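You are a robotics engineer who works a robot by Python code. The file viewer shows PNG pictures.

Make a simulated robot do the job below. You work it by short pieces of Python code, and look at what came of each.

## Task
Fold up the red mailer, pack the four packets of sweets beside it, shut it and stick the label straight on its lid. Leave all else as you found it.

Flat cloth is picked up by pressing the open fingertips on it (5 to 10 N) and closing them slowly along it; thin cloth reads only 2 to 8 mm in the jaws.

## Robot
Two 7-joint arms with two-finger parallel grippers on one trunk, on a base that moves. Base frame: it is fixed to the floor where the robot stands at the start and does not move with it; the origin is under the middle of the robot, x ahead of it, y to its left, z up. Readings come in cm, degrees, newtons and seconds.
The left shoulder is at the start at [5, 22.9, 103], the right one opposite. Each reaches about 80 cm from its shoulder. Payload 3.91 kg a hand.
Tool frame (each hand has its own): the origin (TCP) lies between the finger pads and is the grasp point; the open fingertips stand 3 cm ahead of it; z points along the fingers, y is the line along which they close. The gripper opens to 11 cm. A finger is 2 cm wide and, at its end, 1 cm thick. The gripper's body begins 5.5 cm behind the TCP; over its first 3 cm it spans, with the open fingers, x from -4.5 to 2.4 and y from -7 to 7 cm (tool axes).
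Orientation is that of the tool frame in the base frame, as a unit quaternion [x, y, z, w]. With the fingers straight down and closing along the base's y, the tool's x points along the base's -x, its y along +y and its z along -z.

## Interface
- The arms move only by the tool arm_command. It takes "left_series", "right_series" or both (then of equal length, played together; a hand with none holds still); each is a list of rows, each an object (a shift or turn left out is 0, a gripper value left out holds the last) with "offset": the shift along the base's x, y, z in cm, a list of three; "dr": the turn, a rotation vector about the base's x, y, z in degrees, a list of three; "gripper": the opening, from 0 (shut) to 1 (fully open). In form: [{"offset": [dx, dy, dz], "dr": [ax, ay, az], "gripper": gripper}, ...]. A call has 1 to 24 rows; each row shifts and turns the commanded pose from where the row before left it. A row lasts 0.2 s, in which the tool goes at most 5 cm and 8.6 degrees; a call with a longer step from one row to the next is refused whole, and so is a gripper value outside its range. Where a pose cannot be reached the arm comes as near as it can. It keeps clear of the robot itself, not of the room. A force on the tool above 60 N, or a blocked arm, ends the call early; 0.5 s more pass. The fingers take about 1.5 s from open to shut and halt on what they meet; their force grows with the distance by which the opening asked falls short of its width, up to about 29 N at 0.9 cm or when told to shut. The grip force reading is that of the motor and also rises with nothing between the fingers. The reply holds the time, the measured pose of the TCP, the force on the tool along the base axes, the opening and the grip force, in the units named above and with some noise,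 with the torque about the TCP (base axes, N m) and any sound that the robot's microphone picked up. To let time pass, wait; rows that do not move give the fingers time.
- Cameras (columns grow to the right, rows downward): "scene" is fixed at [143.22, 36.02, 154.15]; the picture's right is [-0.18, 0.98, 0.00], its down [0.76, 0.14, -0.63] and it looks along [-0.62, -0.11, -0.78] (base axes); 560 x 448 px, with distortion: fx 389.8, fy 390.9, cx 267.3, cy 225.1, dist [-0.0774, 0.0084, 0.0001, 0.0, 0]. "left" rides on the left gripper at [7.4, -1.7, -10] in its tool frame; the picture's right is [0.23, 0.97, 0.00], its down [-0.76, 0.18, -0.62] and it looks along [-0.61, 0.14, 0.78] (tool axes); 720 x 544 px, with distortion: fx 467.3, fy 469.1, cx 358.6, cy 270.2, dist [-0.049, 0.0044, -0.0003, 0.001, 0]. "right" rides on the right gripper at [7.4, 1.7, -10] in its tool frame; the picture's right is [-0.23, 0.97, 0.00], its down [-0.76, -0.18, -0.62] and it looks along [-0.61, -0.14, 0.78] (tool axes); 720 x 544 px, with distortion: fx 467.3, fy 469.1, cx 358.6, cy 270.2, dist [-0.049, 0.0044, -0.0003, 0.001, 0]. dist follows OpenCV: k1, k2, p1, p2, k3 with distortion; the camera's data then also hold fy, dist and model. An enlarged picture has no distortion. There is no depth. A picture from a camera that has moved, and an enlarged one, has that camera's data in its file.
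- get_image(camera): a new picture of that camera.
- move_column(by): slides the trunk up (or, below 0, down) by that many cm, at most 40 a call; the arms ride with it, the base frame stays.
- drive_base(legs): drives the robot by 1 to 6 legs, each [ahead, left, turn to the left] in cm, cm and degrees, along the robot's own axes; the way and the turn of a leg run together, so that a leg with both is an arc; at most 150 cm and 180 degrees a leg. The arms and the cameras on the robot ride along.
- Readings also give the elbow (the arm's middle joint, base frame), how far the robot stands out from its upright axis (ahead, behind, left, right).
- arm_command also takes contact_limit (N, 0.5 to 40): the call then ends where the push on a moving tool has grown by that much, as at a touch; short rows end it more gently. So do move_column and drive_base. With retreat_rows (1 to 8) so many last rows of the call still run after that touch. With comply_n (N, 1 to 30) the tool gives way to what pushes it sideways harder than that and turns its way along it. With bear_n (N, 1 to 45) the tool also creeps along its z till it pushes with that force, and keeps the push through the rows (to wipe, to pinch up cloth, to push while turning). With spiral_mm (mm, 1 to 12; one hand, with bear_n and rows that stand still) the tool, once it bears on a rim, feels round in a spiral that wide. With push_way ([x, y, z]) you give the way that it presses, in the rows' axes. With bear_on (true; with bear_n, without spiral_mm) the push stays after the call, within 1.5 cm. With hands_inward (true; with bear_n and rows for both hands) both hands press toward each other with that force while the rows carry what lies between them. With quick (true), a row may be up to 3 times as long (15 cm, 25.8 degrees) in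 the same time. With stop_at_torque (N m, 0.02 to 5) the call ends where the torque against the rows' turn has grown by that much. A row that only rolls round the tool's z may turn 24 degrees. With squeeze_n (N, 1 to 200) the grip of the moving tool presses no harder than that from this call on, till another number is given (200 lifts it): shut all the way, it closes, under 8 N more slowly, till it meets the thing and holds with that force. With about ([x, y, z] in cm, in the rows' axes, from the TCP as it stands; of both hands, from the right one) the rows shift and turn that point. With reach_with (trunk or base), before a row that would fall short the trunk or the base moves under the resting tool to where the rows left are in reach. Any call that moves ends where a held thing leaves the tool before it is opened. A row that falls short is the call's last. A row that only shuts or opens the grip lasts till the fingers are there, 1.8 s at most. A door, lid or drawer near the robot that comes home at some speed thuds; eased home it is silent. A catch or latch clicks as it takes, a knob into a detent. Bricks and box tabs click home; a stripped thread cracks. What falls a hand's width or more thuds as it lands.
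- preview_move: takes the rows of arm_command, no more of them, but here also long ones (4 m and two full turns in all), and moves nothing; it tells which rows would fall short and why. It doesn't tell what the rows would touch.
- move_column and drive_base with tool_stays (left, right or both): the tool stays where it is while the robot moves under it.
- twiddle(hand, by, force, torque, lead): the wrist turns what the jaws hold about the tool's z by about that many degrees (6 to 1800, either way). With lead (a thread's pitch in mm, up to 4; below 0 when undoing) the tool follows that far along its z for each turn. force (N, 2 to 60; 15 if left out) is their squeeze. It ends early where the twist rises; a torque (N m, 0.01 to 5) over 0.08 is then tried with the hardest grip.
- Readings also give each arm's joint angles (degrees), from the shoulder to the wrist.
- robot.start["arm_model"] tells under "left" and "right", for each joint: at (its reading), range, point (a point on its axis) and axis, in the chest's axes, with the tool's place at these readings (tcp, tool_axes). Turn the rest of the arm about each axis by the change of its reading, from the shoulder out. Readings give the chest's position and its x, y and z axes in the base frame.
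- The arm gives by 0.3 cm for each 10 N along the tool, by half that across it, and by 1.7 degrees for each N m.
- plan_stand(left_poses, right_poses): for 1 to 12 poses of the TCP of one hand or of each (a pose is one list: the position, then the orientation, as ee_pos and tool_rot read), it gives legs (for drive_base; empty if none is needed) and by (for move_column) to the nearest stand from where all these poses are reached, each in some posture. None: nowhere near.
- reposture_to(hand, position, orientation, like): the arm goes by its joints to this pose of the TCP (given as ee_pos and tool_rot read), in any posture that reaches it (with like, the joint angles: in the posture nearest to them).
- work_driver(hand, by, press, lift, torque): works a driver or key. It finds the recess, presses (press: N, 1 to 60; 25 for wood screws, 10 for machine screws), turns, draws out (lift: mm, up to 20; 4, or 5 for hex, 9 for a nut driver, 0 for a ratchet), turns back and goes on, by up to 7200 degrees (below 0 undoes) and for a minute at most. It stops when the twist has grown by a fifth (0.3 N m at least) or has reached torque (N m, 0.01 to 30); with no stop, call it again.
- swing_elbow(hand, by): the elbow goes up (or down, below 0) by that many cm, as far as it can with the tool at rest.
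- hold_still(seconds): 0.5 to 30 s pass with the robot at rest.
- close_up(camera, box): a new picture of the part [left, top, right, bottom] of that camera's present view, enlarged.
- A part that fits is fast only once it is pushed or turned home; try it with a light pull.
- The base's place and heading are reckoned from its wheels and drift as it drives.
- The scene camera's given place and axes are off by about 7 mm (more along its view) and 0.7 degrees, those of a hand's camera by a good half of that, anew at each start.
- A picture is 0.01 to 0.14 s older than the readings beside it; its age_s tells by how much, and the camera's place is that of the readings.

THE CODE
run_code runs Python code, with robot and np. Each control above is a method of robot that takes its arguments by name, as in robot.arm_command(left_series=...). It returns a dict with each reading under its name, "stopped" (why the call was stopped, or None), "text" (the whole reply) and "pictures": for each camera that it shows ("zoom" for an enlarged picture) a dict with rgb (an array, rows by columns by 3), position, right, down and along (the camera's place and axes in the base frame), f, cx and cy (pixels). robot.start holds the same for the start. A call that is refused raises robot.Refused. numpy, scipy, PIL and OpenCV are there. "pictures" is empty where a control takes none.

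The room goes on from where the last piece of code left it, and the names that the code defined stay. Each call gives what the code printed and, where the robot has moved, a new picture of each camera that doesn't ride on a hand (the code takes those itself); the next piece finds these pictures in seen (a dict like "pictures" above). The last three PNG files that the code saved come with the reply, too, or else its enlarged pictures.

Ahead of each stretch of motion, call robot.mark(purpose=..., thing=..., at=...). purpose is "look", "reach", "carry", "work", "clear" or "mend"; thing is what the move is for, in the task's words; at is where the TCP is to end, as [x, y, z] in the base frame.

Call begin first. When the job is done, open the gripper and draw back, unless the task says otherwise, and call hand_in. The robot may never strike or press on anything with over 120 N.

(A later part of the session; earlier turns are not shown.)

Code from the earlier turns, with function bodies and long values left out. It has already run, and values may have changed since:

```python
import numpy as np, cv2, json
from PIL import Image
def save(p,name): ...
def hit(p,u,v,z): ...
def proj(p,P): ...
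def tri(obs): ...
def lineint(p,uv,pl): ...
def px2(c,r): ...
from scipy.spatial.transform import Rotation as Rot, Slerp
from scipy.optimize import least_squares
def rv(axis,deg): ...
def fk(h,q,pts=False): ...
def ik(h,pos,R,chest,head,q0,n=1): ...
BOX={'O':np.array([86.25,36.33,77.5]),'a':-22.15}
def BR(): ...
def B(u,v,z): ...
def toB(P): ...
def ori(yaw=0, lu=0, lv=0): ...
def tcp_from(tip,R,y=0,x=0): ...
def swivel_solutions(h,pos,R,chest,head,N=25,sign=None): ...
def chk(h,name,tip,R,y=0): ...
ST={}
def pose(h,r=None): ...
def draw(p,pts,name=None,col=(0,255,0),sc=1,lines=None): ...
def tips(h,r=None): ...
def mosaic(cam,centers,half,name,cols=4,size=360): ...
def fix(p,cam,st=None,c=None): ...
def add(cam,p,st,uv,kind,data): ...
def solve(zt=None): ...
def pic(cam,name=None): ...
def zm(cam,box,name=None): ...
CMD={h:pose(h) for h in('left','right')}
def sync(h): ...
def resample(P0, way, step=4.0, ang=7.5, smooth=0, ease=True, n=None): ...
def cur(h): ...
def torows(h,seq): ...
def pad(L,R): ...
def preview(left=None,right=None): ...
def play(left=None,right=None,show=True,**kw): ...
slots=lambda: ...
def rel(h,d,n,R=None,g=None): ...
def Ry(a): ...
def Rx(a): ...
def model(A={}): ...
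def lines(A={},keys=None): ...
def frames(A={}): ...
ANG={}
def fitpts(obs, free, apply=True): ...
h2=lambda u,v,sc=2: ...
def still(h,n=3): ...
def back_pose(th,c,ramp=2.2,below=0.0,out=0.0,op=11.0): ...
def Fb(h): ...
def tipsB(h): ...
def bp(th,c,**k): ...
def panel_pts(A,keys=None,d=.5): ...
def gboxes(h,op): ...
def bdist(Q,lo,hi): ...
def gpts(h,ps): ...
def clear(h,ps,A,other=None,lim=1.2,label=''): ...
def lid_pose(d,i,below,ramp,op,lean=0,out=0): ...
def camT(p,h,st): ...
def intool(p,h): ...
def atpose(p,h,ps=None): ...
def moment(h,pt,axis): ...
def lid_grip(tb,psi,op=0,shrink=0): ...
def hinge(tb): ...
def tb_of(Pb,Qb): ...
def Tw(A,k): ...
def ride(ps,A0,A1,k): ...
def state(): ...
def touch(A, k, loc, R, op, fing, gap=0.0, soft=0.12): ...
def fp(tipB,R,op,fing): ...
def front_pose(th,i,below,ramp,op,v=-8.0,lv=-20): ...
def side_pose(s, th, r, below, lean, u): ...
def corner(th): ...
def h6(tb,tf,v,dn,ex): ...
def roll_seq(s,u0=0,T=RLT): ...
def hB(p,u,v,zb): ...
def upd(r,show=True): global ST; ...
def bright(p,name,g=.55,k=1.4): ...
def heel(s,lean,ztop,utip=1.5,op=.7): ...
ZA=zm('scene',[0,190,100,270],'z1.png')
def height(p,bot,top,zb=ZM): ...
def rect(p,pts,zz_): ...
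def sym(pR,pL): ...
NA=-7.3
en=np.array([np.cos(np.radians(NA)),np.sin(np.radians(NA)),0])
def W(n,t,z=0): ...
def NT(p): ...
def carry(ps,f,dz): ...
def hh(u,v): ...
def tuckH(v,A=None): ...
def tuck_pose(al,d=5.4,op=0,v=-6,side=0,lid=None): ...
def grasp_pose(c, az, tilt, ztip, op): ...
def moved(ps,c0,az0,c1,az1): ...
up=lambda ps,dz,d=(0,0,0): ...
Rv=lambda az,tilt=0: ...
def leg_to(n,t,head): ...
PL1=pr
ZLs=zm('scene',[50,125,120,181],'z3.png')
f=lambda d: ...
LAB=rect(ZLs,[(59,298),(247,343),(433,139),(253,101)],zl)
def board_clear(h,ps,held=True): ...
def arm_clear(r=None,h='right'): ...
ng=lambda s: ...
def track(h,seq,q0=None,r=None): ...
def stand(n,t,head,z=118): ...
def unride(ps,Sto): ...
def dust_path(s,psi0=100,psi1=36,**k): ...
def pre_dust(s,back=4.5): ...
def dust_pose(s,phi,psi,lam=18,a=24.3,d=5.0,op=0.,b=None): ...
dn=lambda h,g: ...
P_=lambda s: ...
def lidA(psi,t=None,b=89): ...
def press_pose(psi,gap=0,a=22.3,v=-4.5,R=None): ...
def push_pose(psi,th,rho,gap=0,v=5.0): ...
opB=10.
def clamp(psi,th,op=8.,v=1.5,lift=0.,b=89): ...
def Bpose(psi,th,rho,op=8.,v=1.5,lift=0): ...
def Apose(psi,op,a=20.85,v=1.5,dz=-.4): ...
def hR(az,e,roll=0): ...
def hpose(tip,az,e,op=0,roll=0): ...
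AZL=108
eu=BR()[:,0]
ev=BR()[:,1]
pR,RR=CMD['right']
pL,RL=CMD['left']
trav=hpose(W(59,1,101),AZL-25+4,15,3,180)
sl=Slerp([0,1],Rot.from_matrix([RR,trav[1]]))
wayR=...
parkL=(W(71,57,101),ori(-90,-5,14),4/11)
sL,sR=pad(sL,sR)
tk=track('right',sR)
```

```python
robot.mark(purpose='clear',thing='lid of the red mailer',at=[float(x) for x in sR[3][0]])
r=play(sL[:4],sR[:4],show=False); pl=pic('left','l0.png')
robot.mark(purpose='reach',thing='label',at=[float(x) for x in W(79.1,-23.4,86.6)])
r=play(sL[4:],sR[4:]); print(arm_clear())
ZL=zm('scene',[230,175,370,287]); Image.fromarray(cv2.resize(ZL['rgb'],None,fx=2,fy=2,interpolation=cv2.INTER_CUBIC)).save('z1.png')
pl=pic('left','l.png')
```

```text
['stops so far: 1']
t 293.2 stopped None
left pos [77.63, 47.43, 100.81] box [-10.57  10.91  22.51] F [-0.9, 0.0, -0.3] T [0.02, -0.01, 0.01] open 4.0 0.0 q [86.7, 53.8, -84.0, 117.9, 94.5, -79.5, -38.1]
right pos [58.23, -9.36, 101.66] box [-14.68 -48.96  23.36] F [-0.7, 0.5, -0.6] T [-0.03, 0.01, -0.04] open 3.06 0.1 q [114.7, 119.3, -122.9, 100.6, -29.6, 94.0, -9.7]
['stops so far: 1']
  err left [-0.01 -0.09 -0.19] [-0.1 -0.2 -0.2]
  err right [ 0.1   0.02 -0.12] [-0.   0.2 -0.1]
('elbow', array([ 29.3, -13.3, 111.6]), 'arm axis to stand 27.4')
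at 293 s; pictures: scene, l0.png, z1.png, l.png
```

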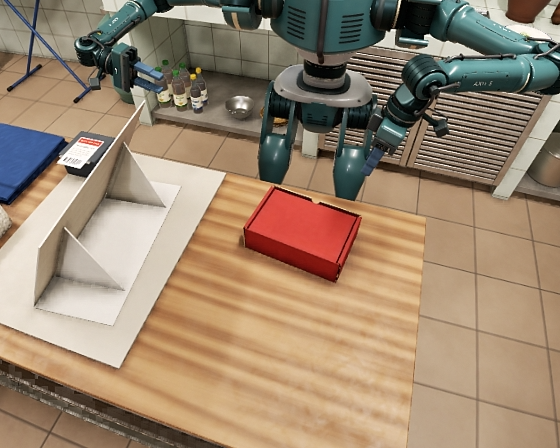

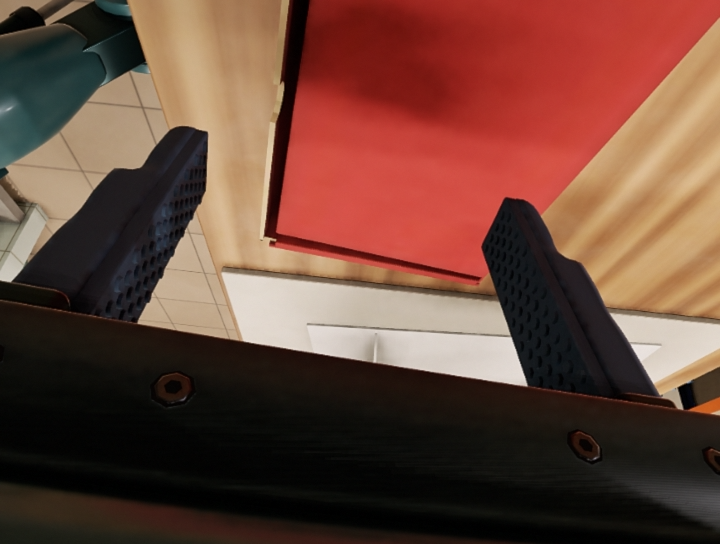

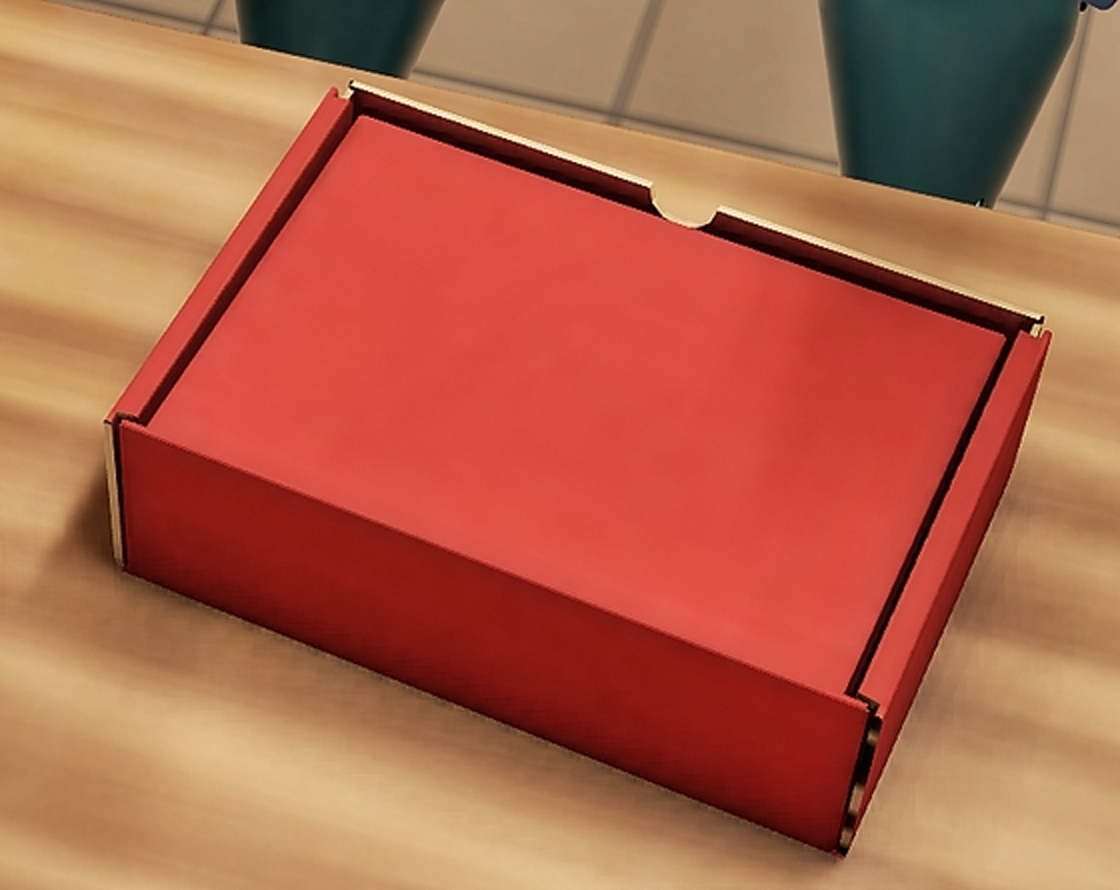

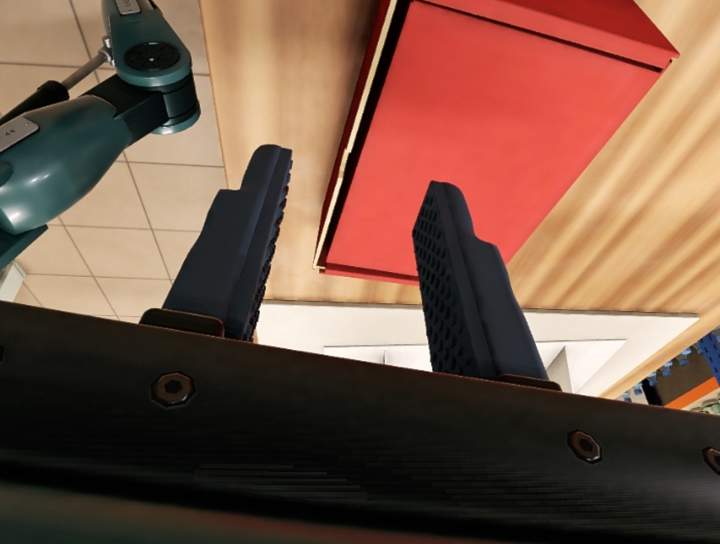

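```python
obs=[(ZL,hh(124,568),'base',(7.52,-11.55,-.28)),(ZL,hh(845,856),'base',(7.52,11.55,-.28)),(ZL,hh(1005,335),'lid',(29.05,10.55,-.27)),(ZL,hh(359,115),'lid',(29.05,-10.55,-.27)),
     (ZL,hh(868,708),'b',(14.6,11.27,-.27)),(ZL,hh(122,422),'b',(14.6,-11.27,-.27)),(ZL,hh(1043,317),'f',(-14.45,11.35,-.27)),(ZL,hh(351,81),'f',(-14.45,-11.35,-.27))]
fitpts(obs,['x','y','a','b','lid','f']); print('psi',180-ANG['b']-ANG['lid'])
lg=leg_to(32,-2,25); print(lg)
robot.mark(purpose='reach',thing='label',at=[float(x) for x in W(79.1,-23.4,86.6)])
r=upd(robot.drive_base(legs=[lg])); sync('left'); sync('right')
x,y,h=r['robot x, y, heading']; print(NT(np.array([x,y,0])),h-NA,NT(pose('right')[0]),NT(pose('left')[0]),arm_clear())
pr=pic('right'); draw(pr,None,'r.png',lines=[np.vstack([LAB,LAB[:1]])])
ZF1=zm('scene',[10,70,130,166]); draw(ZF1,tips('right'),'z1.png',sc=1.5);
```

```text
{'x': np.float64(84.6), 'y': np.float64(34.22), 'a': np.float64(-15.67), 'b': np.float64(88.89), 'lid': np.float64(93.66), 'f': np.float64(87.16)} res [0.04 0.06 0.09 0.03 0.02 0.09 0.06 0.08]
psi -2.555195644688368
[-10.041677715099695, -38.57041690180457, 20.599999999999998]
t 297.2 stopped None
left pos [65.39, 22.3, 100.89] box [-15.28 -16.67  22.59] F [0.5, 0.4, 0.7] T [0.0, 0.0, 0.0] open 4.0 0.0 q [86.7, 53.8, -84.0, 117.9, 94.5, -79.5, -38.1]
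right pos [67.25, -37.74, 101.76] box [  2.72 -73.97  23.46] F [0.2, 1.0, 0.1] T [0.01, 0.01, 0.02] open 3.06 0.0 q [114.7, 119.4, -122.9, 100.6, -29.5, 94.0, -9.7]
['stops so far: 1']
[32.14 -1.33  0.  ] 25.5 [ 71.5  -28.89 101.76] [ 62.03  30.43 100.89] ('elbow', array([ 47.4, -50.3, 111.6]), 'arm axis to stand 38.4')
at 297 s; pictures: scene, r.png, z1.png
```

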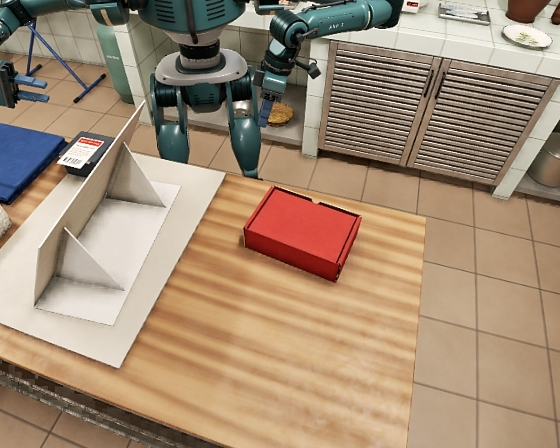

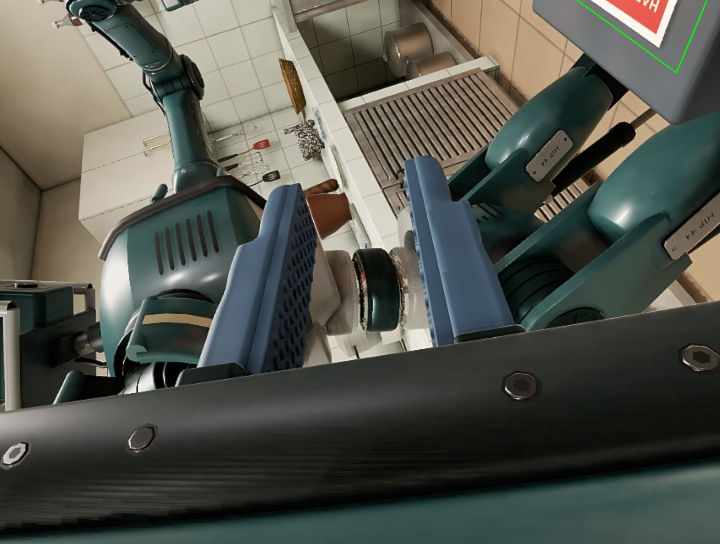

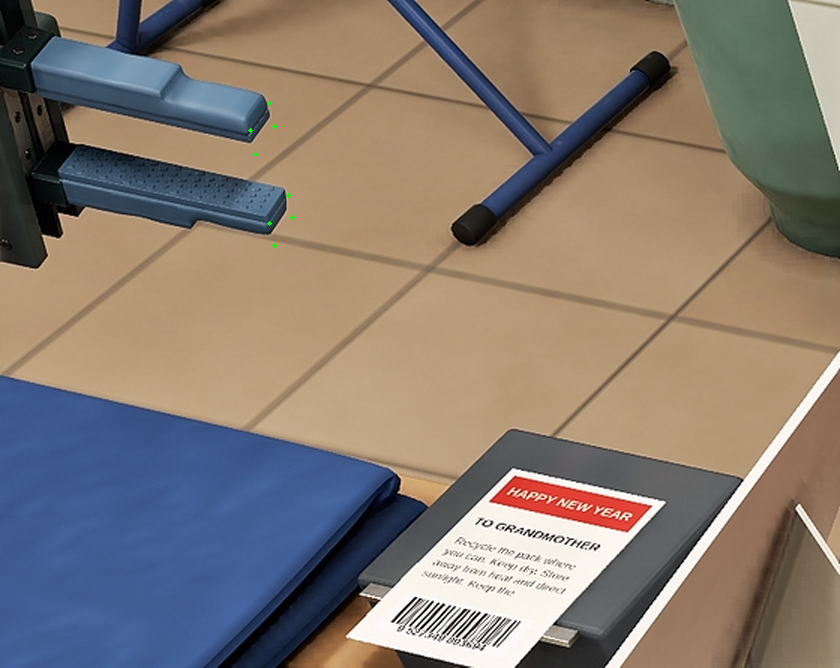

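```python
Zc=zm('scene',[0,110,100,210],'z1.png'); print(Zc['rgb'].shape)
k=1.5
print('cloth near corner',[NT(hit(ZF1,400/k,470/k,zt)).round(1) for zt in (80,81,82,83)],'bottom',NT(hit(ZF1,425/k,512/k,78.1)).round(1))
print('far corner bottom',NT(hit(ZA,55,88,78.1)).round(1),'top',[NT(hit(ZA,38,66,zt)).round(1) for zt in (80,81,82,83)])
print('PL1 cloth',NT(hit(PL1,470,272,78.1)).round(1),[NT(hit(PL1,628,0,zt)).round(1) for zt in (80,81,82,83)],NT(hit(PL1,605,0,78.1)).round(1))
print('label corner now',hit(pr,658,46,86.1),LAB[3], hit(pr,685,112,85.8))
pick=hpose(W(79.1,-20.6,86.1),AZL,12,2.6,180)
Gp=np.array([NT(q) for q in gpts('right',pick)])
for t1,t2 in ((-28,-20),(-31,-28),(-34,-31),(-38,-34),(-50,-38)):
    m=(Gp[:,1]>=t1)&(Gp[:,1]<t2); print(t1,t2,Gp[m][np.argmin(Gp[m][:,2])].round(1),'n',Gp[m][:,0].min().round(1),Gp[m][:,0].max().round(1))
```

```text
(445, 560, 3)
cloth near corner [array([ 63.9, -35.3,  80. ]), array([ 64.9, -34.1,  81. ]), array([ 65.9, -32.9,  82. ]), array([ 66.9, -31.7,  83. ])] bottom [ 64.4 -34.5  78.1]
far corner bottom [ 91.7 -34.4  78.1] top [array([ 91.9, -34. ,  80. ]), array([ 92.5, -32.8,  81. ]), array([ 93.1, -31.6,  82. ]), array([ 93.7, -30.4,  83. ])]
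PL1 cloth [ 64.5 -33.6  78.1] [array([ 85.9, -34. ,  80. ]), array([ 85.9, -33.4,  81. ]), array([ 86. , -32.9,  82. ]), array([ 86. , -32.4,  83. ])] [ 85.5 -33.6  78.1]
label corner now [ 65.56 -30.54  86.1 ] [ 64.93 -31.82  86.11] [ 63.39 -32.63  85.8 ]
-28 -20 [ 79.2 -24.   83.8] n 78.0 84.0
-31 -28 [ 79.8 -30.7  80.8] n 77.3 92.7
-34 -31 [ 80.3 -32.1  81.1] n 77.9 93.5
-38 -34 [ 80.6 -35.   83. ] n 79.3 90.5
-50 -38 [ 80.3 -38.1  85.3] n 80.3 91.6
at 297 s; pictures: z1.png
```

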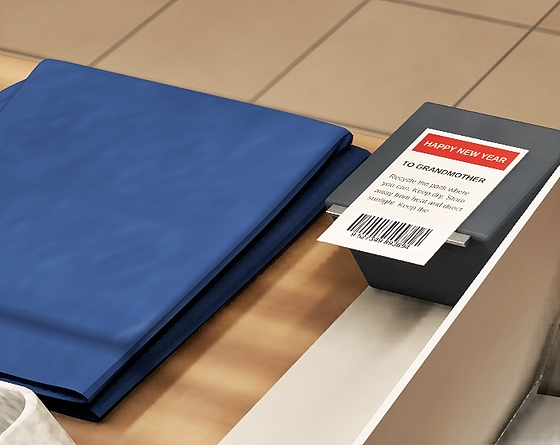

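```python
Zq=zm('right',[520,0,720,150],'z1.png')
T=tips('right'); pp=proj(ZF1,T)*1.5; print(pp.round(0))
PLAT=np.array([61.93,-33.57,85.77])
def f(d):
    D=np.array([d[0],d[1],0]); res=[]
    res+=list((proj(pr,(LAB[3]+D)[None])[0]-[658,46])*25/467)
    lowpad=[P for P in T if P[2]<101 and P[2]>99]
    for P,uv in ((T[4],(266,217)),(T[5],(285,188))):
        res+=list((proj(ZF1,(P-D)[None])[0]-np.array(uv)/1.5)*112/ZF1['f']*2)
    return np.array(res)
print(T.round(1)); s=least_squares(f,[1,1]); print(s.x,s.fun.round(2))
```

```text
[[254. 154.]
 [274. 126.]
 [269. 102.]
 [249. 130.]
 [269. 223.]
 [288. 195.]
 [292. 217.]
 [273. 245.]]
[[ 67.6 -34.3 102.5]
 [ 65.7 -34.7 102.5]
 [ 65.6 -34.4 103.4]
 [ 67.6 -34.1 103.4]
 [ 67.8 -35.1  99.5]
 [ 65.8 -35.5  99.5]
 [ 65.9 -35.7  98.5]
 [ 67.8 -35.3  98.5]]
[0.58 0.55] [ 0.66  0.41 -0.16 -0.32 -0.17 -0.23]
at 297 s; pictures: z1.png
```

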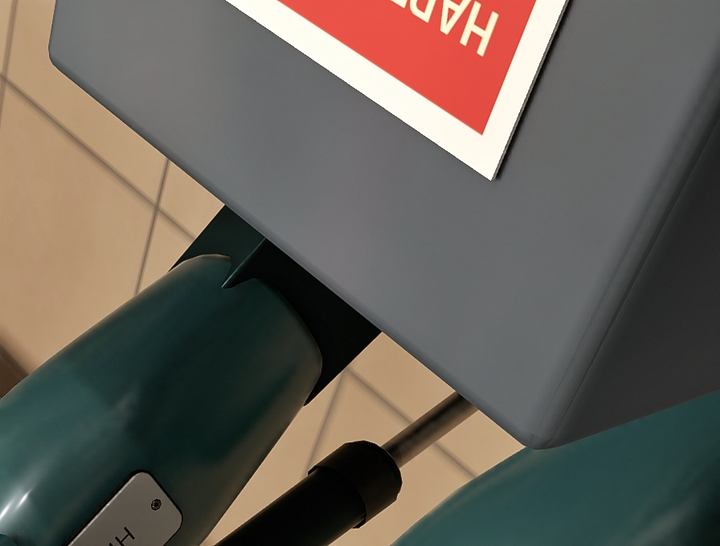

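```python
AZL=106
LAB=rect(ZLs,[(59,298),(247,343),(433,139),(253,101)],86.5); DO=np.array([.4,.35,0])
print([NT(q+DO).round(2) for q in LAB])
prep=hpose(W(80.3,-25.6,87.0),AZL,12,3,180)
way=[hpose(W(78,-27,95),AZL+1,14,3,180),hpose(W(80.2,-26.2,90),AZL,12,3,180),prep]
sq=resample(cur('right'),way,step=3.5,smooth=1)
for p_ in sq:
    Gp=np.array([NT(q) for q in gpts('right',p_)]); m=(Gp[:,0]<78.2)&(Gp[:,1]>-25.2); print(NT(p_[0]).round(1),'zmin',Gp[:,2].min().round(1),'nmax',Gp[:,0].max().round(1),'over dispenser',Gp[m][:,2].min().round(1) if m.any() else None)
t=preview(None,sq)['text']
if 'every row' in t:
    r=play(None,sq); pr=pic('right'); draw(pr,None,'r.png',lines=[np.vstack([LAB,LAB[:1]])+DO])
    ZF1=zm('scene',[25,125,105,189]); draw(ZF1,tips('right')-DO,'z1.png',sc=1.5)
```

```text
[[ 76.8  -32.72  86.5 ]
 [ 77.8  -25.16  86.5 ]
 [ 66.3  -23.84  86.5 ]
 [ 65.38 -31.43  86.5 ]]
 sides [ 7.62 11.57  7.64 11.49] ang [ 82.5 173.5 -96.9  -6.4] centre [ 71.57 -28.29  86.5 ]
[array([ 80.69, -22.3 ,  86.5 ]), array([ 80.72, -14.67,  86.5 ]), array([ 69.15, -14.83,  86.5 ]), array([ 69.2 , -22.47,  86.5 ])]
[ 73.  -29.1 100.6] zmin 95.0 nmax 86.4 over dispenser None
[ 75.  -29.3  98.9] zmin 93.3 nmax 88.4 over dispenser None
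[ 77.2 -29.5  96.9] zmin 91.3 nmax 90.6 over dispenser None
[ 79.1 -29.5  94.6] zmin 88.9 nmax 92.4 over dispenser None
[ 80.3 -29.2  92. ] zmin 86.1 nmax 93.5 over dispenser None
[ 80.9 -28.8  89.5] zmin 83.6 nmax 94.1 over dispenser None
[ 81.1 -28.4  87.6] zmin 81.7 nmax 94.2 over dispenser None
preview: every row is in reach
t 298.9 stopped None
left pos [65.41, 22.26, 100.89] box [-15.25 -16.7   22.59] F [-0.2, 0.4, -0.5] T [-0.02, -0.01, 0.01] open 4.0 0.1 q [86.9, 53.8, -83.9, 117.9, 94.7, -79.7, -38.1]
right pos [76.89, -38.59, 87.49] box [ 12.24 -72.19   9.19] F [-0.3, 0.8, 0.2] T [-0.05, 0.03, 0.02] open 3.06 0.0 q [76.0, 75.0, -137.1, 60.8, 12.8, 93.6, -55.4]
['stops so far: 1']
  err right [ 0.07 -0.08 -0.13] [ 0.3 -0.   0. ]
at 299 s; pictures: scene, r.png, z1.png
```

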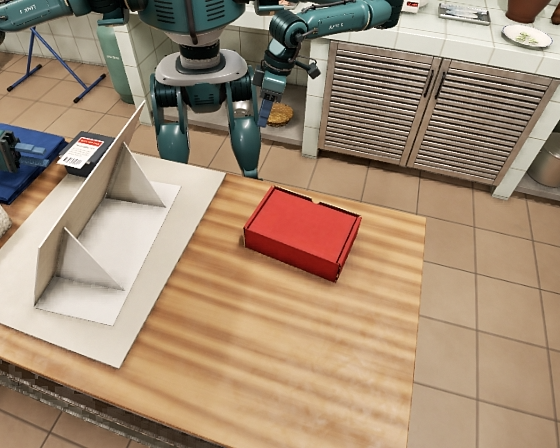

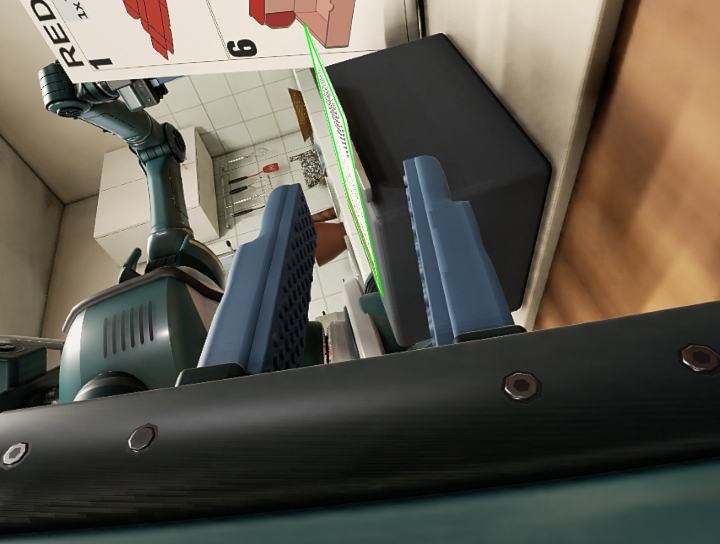

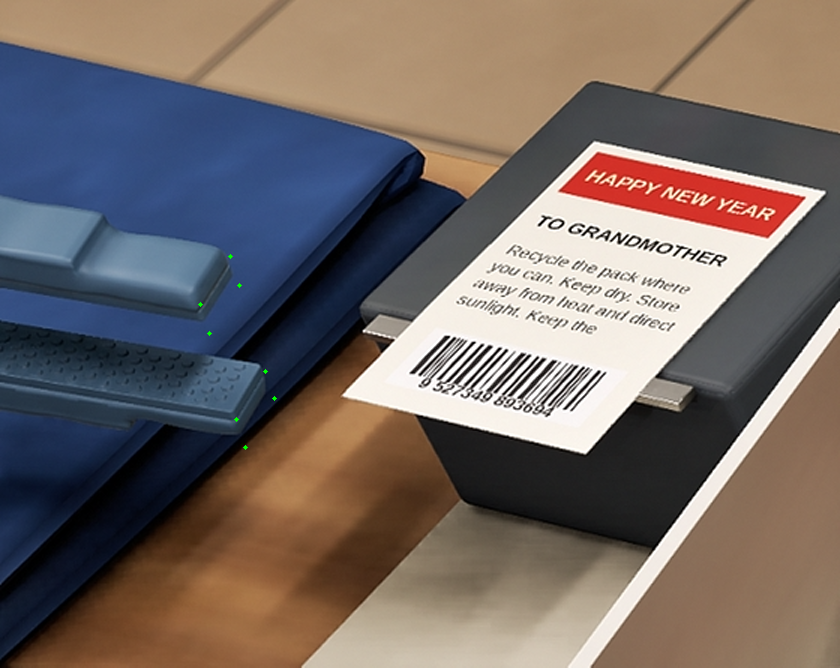

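```python
Ze=zm('right',[260,10,440,230]); draw(Ze,None,'z1.png',lines=[np.vstack([LAB,LAB[:1]])+DO]); save(Ze,'z2.png')
Zi=zm('right',[0,0,440,130]); Image.fromarray(np.rot90(Zi['rgb'],-1)).save('z3.png')
```

```text
at 299 s; pictures: z1.png, z2.png, z3.png
```

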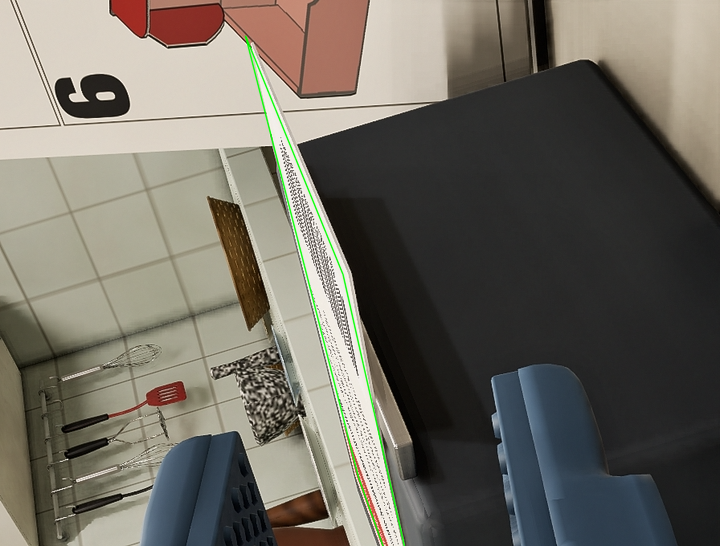

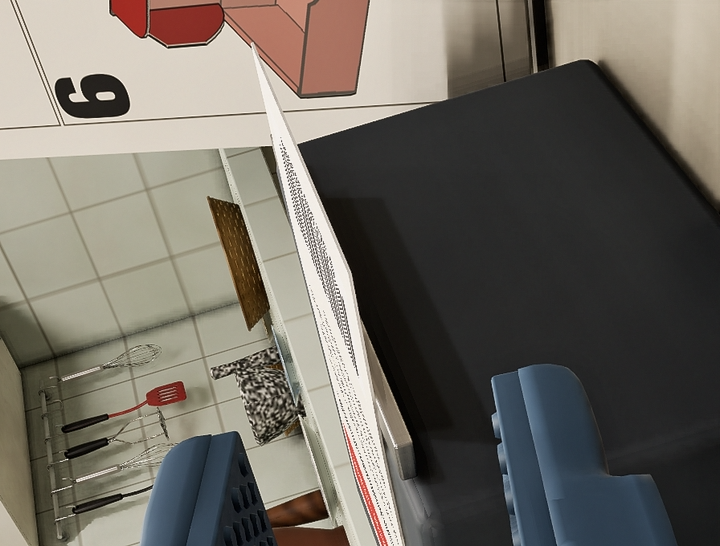

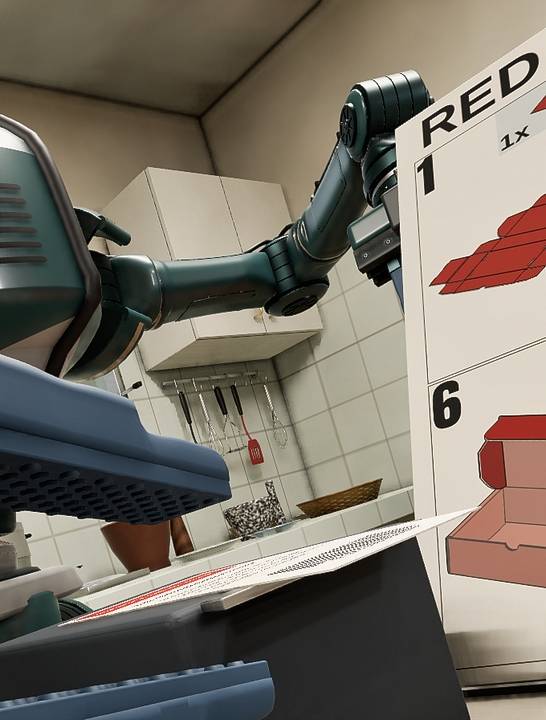

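```python
pk=lambda n,t,z,e,op: hpose(W(n,t,z),AZL,e,op,180)
sq=[pk(80.15,-24.4,86.8,11.5,3),pk(79.9,-22.6,86.65,9.5,2.5),pk(79.75,-21.0,86.6,7,2.0),pk(79.7,-20.0,86.6,5,1.6),pk(79.7,-19.7,86.65,4.5,1.2)]
for p_ in sq:
    Gp=np.array([NT(q) for q in gpts('right',p_)]); m=Gp[:,1]<-32.8; print('zmin',Gp[:,2].min().round(1),'over cloth',Gp[m][:,2].min().round(1),'nmin',Gp[:,0].min().round(2))
robot.mark(purpose='reach',thing='label',at=[float(x) for x in sq[-1][0]])
r=play(None,sq)
ZF1=zm('scene',[25,125,105,189],'z0.png')
if np.linalg.norm(r['right_force'])<2.5:
    r=play(None,[(sq[-1][0],sq[-1][1],0.)]*2)
pr=pic('right','r.png'); ZF1=zm('scene',[25,125,105,189],'z1.png')
```

```text
zmin 81.4 over cloth 81.4 nmin 78.03
zmin 81.0 over cloth 81.2 nmin 77.81
zmin 80.5 over cloth 80.9 nmin 77.69
zmin 80.2 over cloth 81.8 nmin 77.67
zmin 80.1 over cloth 81.7 nmin 77.67
t 300.2 stopped None
left pos [65.4, 22.25, 100.88] box [-15.26 -16.71  22.58] F [-0.5, -0.2, 0.2] T [0.01, -0.03, 0.0] open 4.0 0.1 q [86.7, 53.8, -84.0, 117.9, 94.5, -79.5, -38.1]
right pos [77.03, -32.64, 86.82] box [ 10.76 -66.42   8.52] F [-0.1, 0.5, -0.5] T [0.01, -0.02, 0.01] open 1.13 0.0 q [62.6, 72.4, -120.2, 65.3, 13.8, 89.9, -54.1]
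['stops so far: 1']
  err right [ 0.03 -0.01 -0.07] [-0.3 -0.   0.1]
t 301.0 stopped None
left pos [65.4, 22.25, 100.91] box [-15.26 -16.71  22.61] F [0.3, -0.1, 0.1] T [0.02, -0.01, 0.0] open 4.0 0.1 q [86.8, 53.8, -84.0, 117.9, 94.5, -79.5, -38.1]
right pos [77.04, -32.66, 86.83] box [ 10.78 -66.44   8.53] F [0.9, 0.7, 0.3] T [0.02, 0.01, 0.03] open 0.01 29.3 q [62.7, 72.4, -120.2, 65.3, 13.8, 89.9, -54.1]
['stops so far: 1']
  err right [ 0.05 -0.03 -0.06] [-0.3 -0.   0.1]
at 301 s; pictures: scene, z0.png, r.png, z1.png
```

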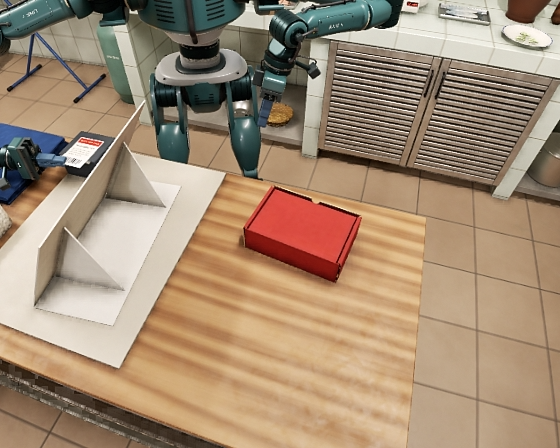

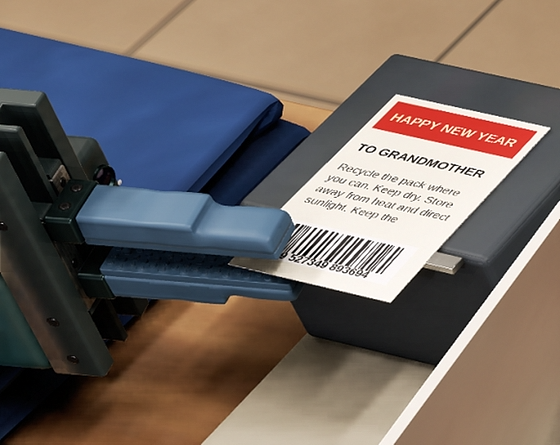

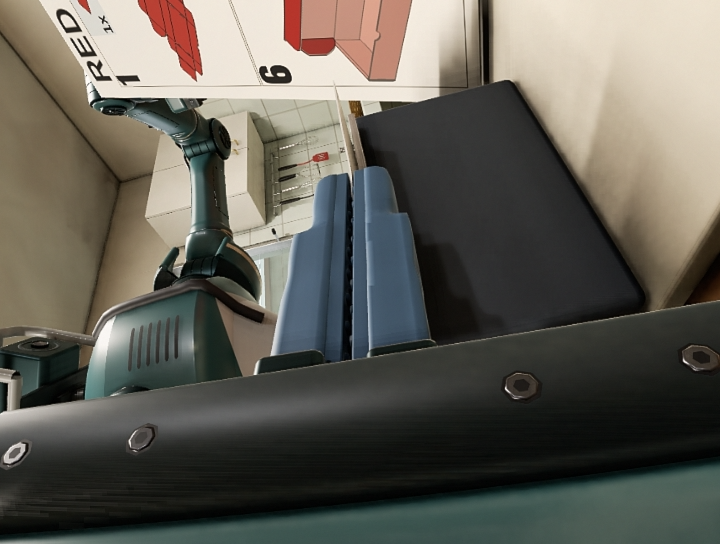

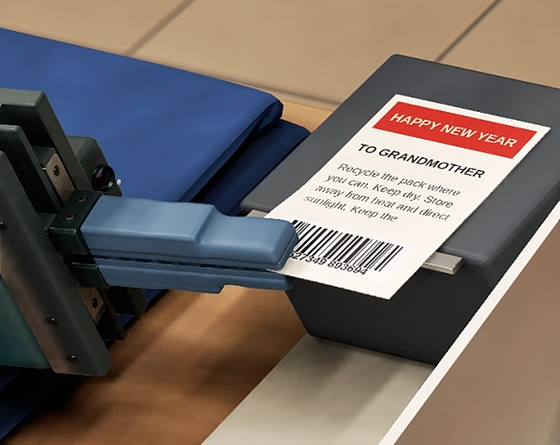

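```python
p0,R0_=CMD['right']
robot.mark(purpose='work',thing='label',at=[float(x) for x in p0+[0,0,6]])
sq=[(p0+[0,0,dz]-dn_*en,R0_,None) for dz,dn_ in ((.5,0.0),(1.0,.05),(1.5,.12),(2.0,.22),(2.5,.33))]
r=play(None,sq,contact_limit=5)
pr=pic('right','r.png'); ZF1=zm('scene',[25,115,115,187],'z1.png')
```

```text
t 302.4 stopped None
left pos [65.39, 22.25, 100.9] box [-15.27 -16.72  22.6 ] F [0.6, -0.1, -0.2] T [-0.02, 0.02, -0.04] open 4.0 0.1 q [86.8, 53.8, -84.0, 117.9, 94.5, -79.5, -38.1]
right pos [76.62, -32.53, 89.32] box [ 10.34 -66.43  11.02] F [-0.6, 0.1, -0.4] T [0.02, 0.0, -0.01] open 0.01 28.9 q [66.3, 77.1, -119.0, 71.5, 10.5, 87.6, -50.5]
['stops so far: 1']
  err right [-0.07  0.03 -0.07] [-0.3 -0.1  0.1]
at 302 s; pictures: scene, r.png, z1.png
```

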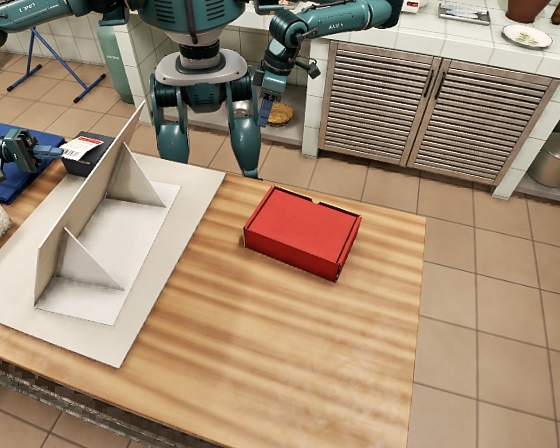

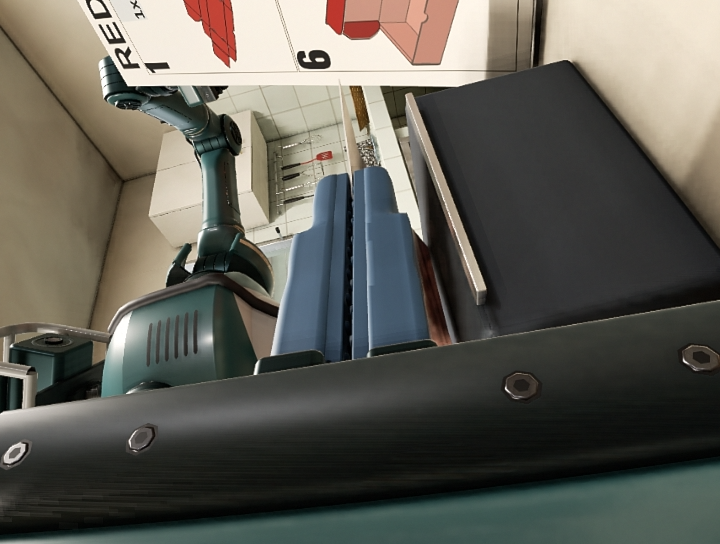

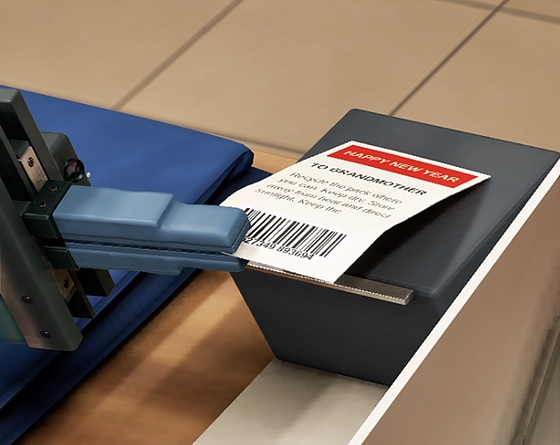

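```python
sq=[(p0+[0,0,dz]-dn_*en,R0_,None) for dz,dn_ in ((3.2,.5),(3.9,.75),(4.6,1.05),(5.3,1.4),(6.0,1.8),(6.7,2.2))]
r=play(None,sq,contact_limit=5)
pr=pic('right','r.png'); ZF1=zm('scene',[20,105,120,185],'z1.png')
```

```text
t 304.6 stopped None
left pos [65.39, 22.25, 100.9] box [-15.27 -16.72  22.6 ] F [0.1, -0.5, 0.4] T [-0.01, 0.02, 0.0] open 4.0 0.0 q [86.8, 53.8, -84.0, 117.9, 94.5, -79.5, -38.1]
right pos [74.91, -32.48, 93.43] box [  8.68 -66.84  15.13] F [0.2, -1.3, 0.2] T [-0.02, -0.01, -0.01] open 0.01 29.6 q [70.8, 86.3, -116.0, 82.7, 4.9, 83.9, -44.5]
['stops so far: 1']
  err right [ 0.12 -0.11 -0.16] [-0.3 -0.1  0.1]
at 305 s; pictures: scene, r.png, z1.png
```

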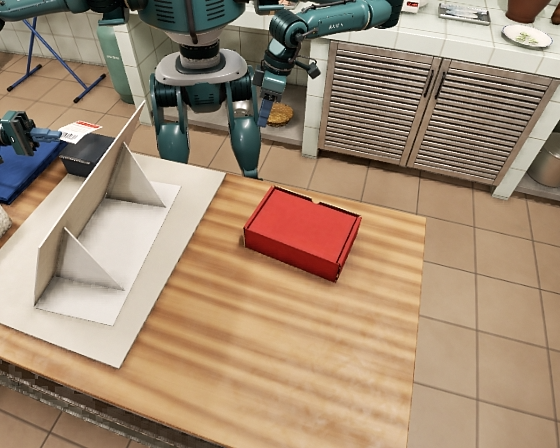

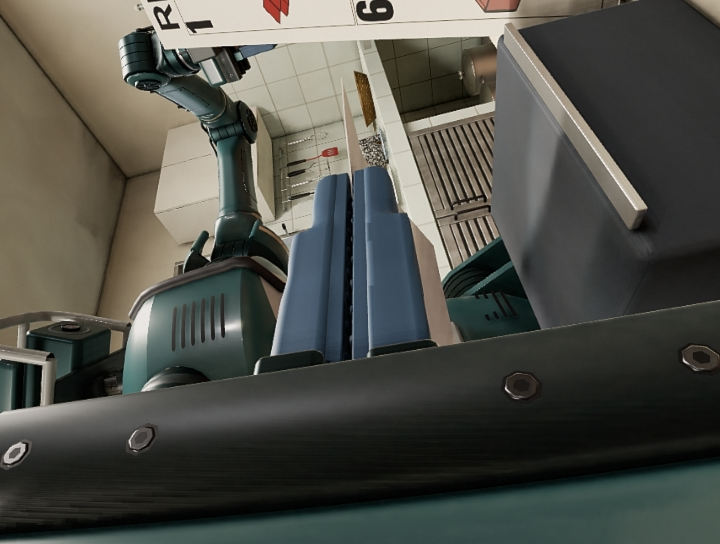

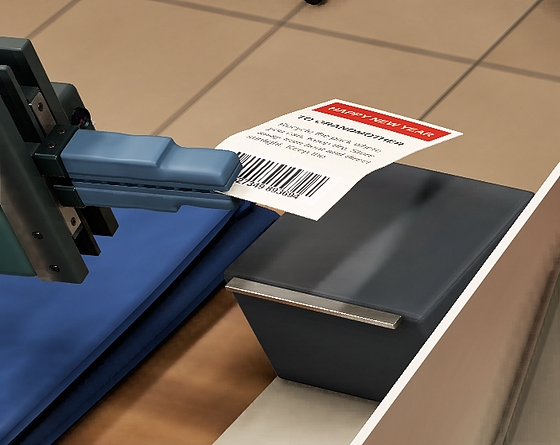

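```python
Zr=zm('right',[300,50,480,360],'z2.png')
Pr,Qr=pose('right'); DO=np.array([.55,.55,0]); prT=dict(pr); prT['position']=pr['position']-DO
XB=tri([(ZF1,319,221),(prT,342,77)]); print(XB,(XB[0]+DO-Pr)@Qr)
# strip model: corner A, in-plane yaw, droop of the far edge
def lab_tool(x):
    ax_,az_,g,dr,sh=x; g=np.radians(g); w=np.array([-np.sin(g),0,np.cos(g)]); l=np.array([-np.cos(g),0,-np.sin(g)])
    A_=np.array([ax_,0,az_]); E=l*(11.53-sh)+np.array([0,dr,0])
    return np.array([A_,A_+7.63*w,A_+7.63*w+E,A_+E])
def f(x):
    Pw=Pr-DO+lab_tool(x[:5])@Qr.T+[x[5],x[6],0]
    return np.r_[(proj(ZF1,Pw[1:])-[(319,221),(463,133),(336,99)]).ravel()*112/ZF1['f'],(proj(pr,Pr+lab_tool(x[:5])[1:2]@Qr.T)[0]-(342,77))*20/467,.3*(x[4]-.6*x[3]**2/9),.1*x[5:],.2*(x[0]-.3),.2*(x[1]-.2)]
s=least_squares(f,[.3,.2,-16,2,.3,0,0]); print(s.x.round(2),s.fun.round(2)); LT=lab_tool(s.x[:5]); print(LT.round(2)); LX=s.x[:5]
print('y axis',Qr[:,1].round(2))
```

```text
(array([ 75.36, -25.19,  92.75]), [0.06857453555177095, 0.06857453555178489]) [2.19 0.05 7.62]
[  0.08   0.19 -15.93   2.49   0.38   0.14   0.2 ] [-0.   -0.01  0.07  0.05 -0.07 -0.05 -0.   -0.01 -0.01  0.01  0.02 -0.04 -0.  ]
[[  0.08   0.     0.19]
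 [  2.18   0.     7.53]
 [ -8.54   2.49  10.59]
 [-10.63   2.49   3.25]]
y axis [ 0.01 -0.08 -1.  ]
at 305 s; pictures: z2.png
```

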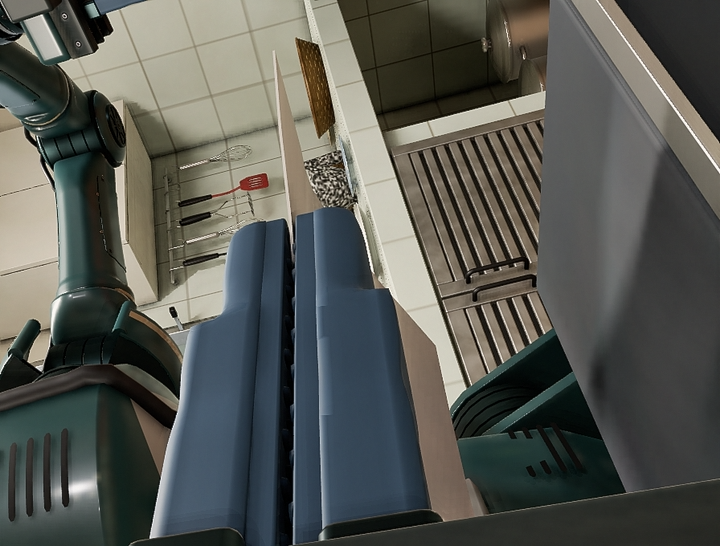

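```python
def lidz(u): 
    T=frames(ANG)['lid']; a=T[0]@np.array([14.55,0,-.27])+T[1]; b=T[0]@np.array([28.95,0,-.27])+T[1]; return np.interp(u,[b[0],a[0]],[b[2],a[2]])
print([round(float(lidz(u)),2) for u in (-7,0,7.4)])
def lay_pose(h,beta=8,uc=-.15,vfar=5.75,yaw=0.,op=0.):
    sl=np.radians(-(180-ANG['b']-ANG['lid'])); b_=np.radians(beta); g=np.radians(LX[2])
    wt=np.array([-np.sin(g),0,np.cos(g)]); lt=np.array([-np.cos(g),0,-np.sin(g)]); Mt=np.array([wt,lt,np.cross(wt,lt)]).T
    w=np.array([np.cos(sl),0,np.sin(sl)]); n=np.array([-np.sin(sl),0,np.cos(sl)]); l=np.cos(b_)*np.array([0,1.,0])-np.sin(b_)*n
    Rb=rv([0,0,1],yaw)@np.array([w,l,np.cross(w,l)]).T@Mt.T
    mid=(LT[0]+LT[1])/2
    cen=np.array([uc,vfar-10.95,lidz(uc)+h])
    return (B(*cen)-BR()@Rb@mid,BR()@Rb,op/11)
for h_ in (7,4,2.3):
    ps=lay_pose(h_); print(h_,toB(ps[0]).round(2),[toB(ps[0]+ps[1]@q).round(2) for q in LT])
clear('right',lay_pose(2.3),ANG,None,lim=1.5)
S5=stand(27.5,40,0)
trav5=hpose(W(55,5,98),62,10,0,180); trav4=unride(trav5,S5); print(NT(trav4[0]))
sq4=resample(cur('right'),[(CMD['right'][0]+[0,0,2.5]-2*en,CMD['right'][1],0),trav4],step=3.5,smooth=1)
tk=track('right',sq4); print(tk[-1],[float(board_clear('right',p_,False)[1]) for p_ in sq4])
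hov=lay_pose(7.5)
sl_=Slerp([0,1],Rot.from_matrix([trav5[1],hov[1]]))
sq5=resample(trav5,[(W(62,20,98),sl_(.4).as_matrix(),0),(W(69,33,96),sl_(.8).as_matrix(),0),hov],step=4,smooth=1)
tk5=track('right',sq5+[lay_pose(2.3)],tk[-1][0],S5)
for o in tk5: print(o)
```

```text
[6.62, 6.92, 7.25]
7 [-4.17 -5.17 13.73] [array([-3.96, -5.2 , 13.75]), array([ 3.66, -5.2 , 14.09]), array([ 3.84,  5.49, 10.07]), array([-3.78,  5.49,  9.73])]
4 [-4.17 -5.17 10.73] [array([-3.96, -5.2 , 10.75]), array([ 3.66, -5.2 , 11.09]), array([3.84, 5.49, 7.07]), array([-3.78,  5.49,  6.73])]
2.3 [-4.17 -5.17  9.03] [array([-3.96, -5.2 ,  9.05]), array([ 3.66, -5.2 ,  9.39]), array([3.84, 5.49, 5.37]), array([-3.78,  5.49,  5.03])]
 zmin 1.5 f+/lid 1.40; F+/f 0.30; F+/lid 0.86; F+/t 0.88; body/f 1.14; body/t 1.46
[ 71.9  -24.05  98.52]
(array([  71.,  114., -112.,  112.,    2.,   63.,  -40.]), array([ 49.5, -50.6, 121.2]), 38.1, np.float64(0.0)) [15.0, 15.8, 16.7, 17.5, 18.2]
(array([  71.,  114., -113.,  117.,    3.,   56.,  -41.]), array([ 21.9, -12. , 120.7]), 30.4, np.float64(0.0))
(array([  74.,  113., -116.,  123.,    7.,   46.,  -45.]), array([ 22.1, -12.1, 120. ]), 28.9, np.float64(0.0))
(array([  79.,  111., -122.,  129.,   13.,   35.,  -52.]), array([ 23. , -12.5, 118.7]), 27.4, np.float64(0.0))
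(array([  92.,  108., -134.,  133.,   24.,   24.,  -64.]), array([ 24.1, -12.8, 116.3]), 26.3, np.float64(0.0))
(array([  99.,  100., -145.,  137.,   64.,   21., -105.]), array([ 28.3, -13.6, 115.7]), 25.6, np.float64(0.0))
(array([  94.,   85., -145.,  139.,  100.,   36., -139.]), array([ 36.5, -13.7, 116.6]), 25.5, np.float64(0.0))
(array([  87.,   69., -141.,  140.,  117.,   54., -152.]), array([ 44.6, -11.4, 115.7]), 25.2, np.float64(0.0))
(array([  80.,   56., -134.,  138.,  127.,   69., -159.]), array([ 50.5,  -7.8, 113.5]), 22.6, np.float64(0.0))
(array([  75.,   45., -128.,  134.,  135.,   80., -163.]), array([ 54.6,  -3.6, 110.9]), 19.2, np.float64(0.0))
(array([  71.,   35., -122.,  128.,  140.,   87., -166.]), array([ 57.1,   0.7, 108.5]), 16.0, np.float64(0.0))
(array([  68.,   27., -118.,  120.,  143.,   91., -167.]), array([ 58.5,   4.6, 106.6]), 13.9, np.float64(0.0))
(array([  66.,   20., -116.,  111.,  146.,   93., -168.]), array([ 59.2,   8. , 105. ]), 13.6, np.float64(0.0))
(array([  64.,   16., -114.,  105.,  147.,   93., -168.]), array([ 59.4,  10.3, 104.1]), 14.1, np.float64(0.0))
(array([  59.,   14., -117.,   96.,  143.,   91., -162.]), array([ 58.3,  11.5, 101.7]), 15.9, np.float64(0.0))
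at 305 s; pictures: none, as the robot has not moved
```

```python
robot.mark(purpose='carry',thing='label',at=[float(x) for x in lay_pose(2.6,3)[0]])
r=play(None,ng(sq4))
lg=leg_to(27.5,40,0); print(lg)
r=upd(robot.drive_base(legs=[lg])); sync('left'); sync('right')
x,y,h=r['robot x, y, heading']; print(NT(np.array([x,y,0])),h-NA,NT(pose('right')[0]),NT(pose('left')[0]),arm_clear())
pl=pic('left'); draw(pl,None,'l.png',lines=lines(ANG,['lid','f','sL']))
Pr,Qr=pose('right'); ZF1=zm('scene',[120,40,260,152]); draw(ZF1,tips('right'),'z1.png',sc=1.5,lines=[Pr+np.vstack([LT,LT[:1]])@Qr.T])
ZF2=zm('scene',[340,110,440,190]); draw(ZF2,tips('left'),'z2.png',sc=1.5);
```

```text
t 306.1 stopped None
left pos [65.22, 22.24, 101.01] box [-15.43 -16.77  22.71] F [-0.2, 0.6, -0.6] T [0.01, 0.0, -0.01] open 4.0 0.1 q [86.4, 53.8, -84.2, 117.9, 94.2, -79.2, -38.1]
right pos [68.27, -33.04, 98.52] box [  2.44 -69.17  20.22] F [0.7, 0.3, 0.6] T [0.0, -0.02, 0.01] open 0.01 29.6 q [74.6, 114.6, -114.9, 112.1, -0.1, 62.3, -38.4]
['stops so far: 1']
  err right [ 0.02 -0.05 -0.  ] [ 0.2  0.1 -0.1]
[4.636101412822707, 41.69500224066539, -25.5]
t 310.3 stopped None
left pos [74.56, 45.94, 100.99] box [-12.84   8.57  22.69] F [0.1, 0.2, 0.2] T [0.02, -0.03, 0.0] open 4.0 0.0 q [86.4, 53.8, -84.2, 117.9, 94.2, -79.2, -38.1]
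right pos [53.3, -5.09, 98.4] box [-19.52 -46.31  20.1 ] F [-0.1, 0.5, 0.5] T [0.02, 0.0, -0.01] open 0.01 28.4 q [74.5, 114.5, -114.9, 112.0, -0.1, 62.4, -38.2]
['stops so far: 1']
[27.79 39.32  0.  ] 0.0 [53.51  1.72 98.4 ] [ 68.12  55.04 100.99] ('elbow', array([ 21.3, -12.9, 120.7]), 'arm axis to stand 32.5')
at 310 s; pictures: scene, l.png, z1.png, z2.png
```

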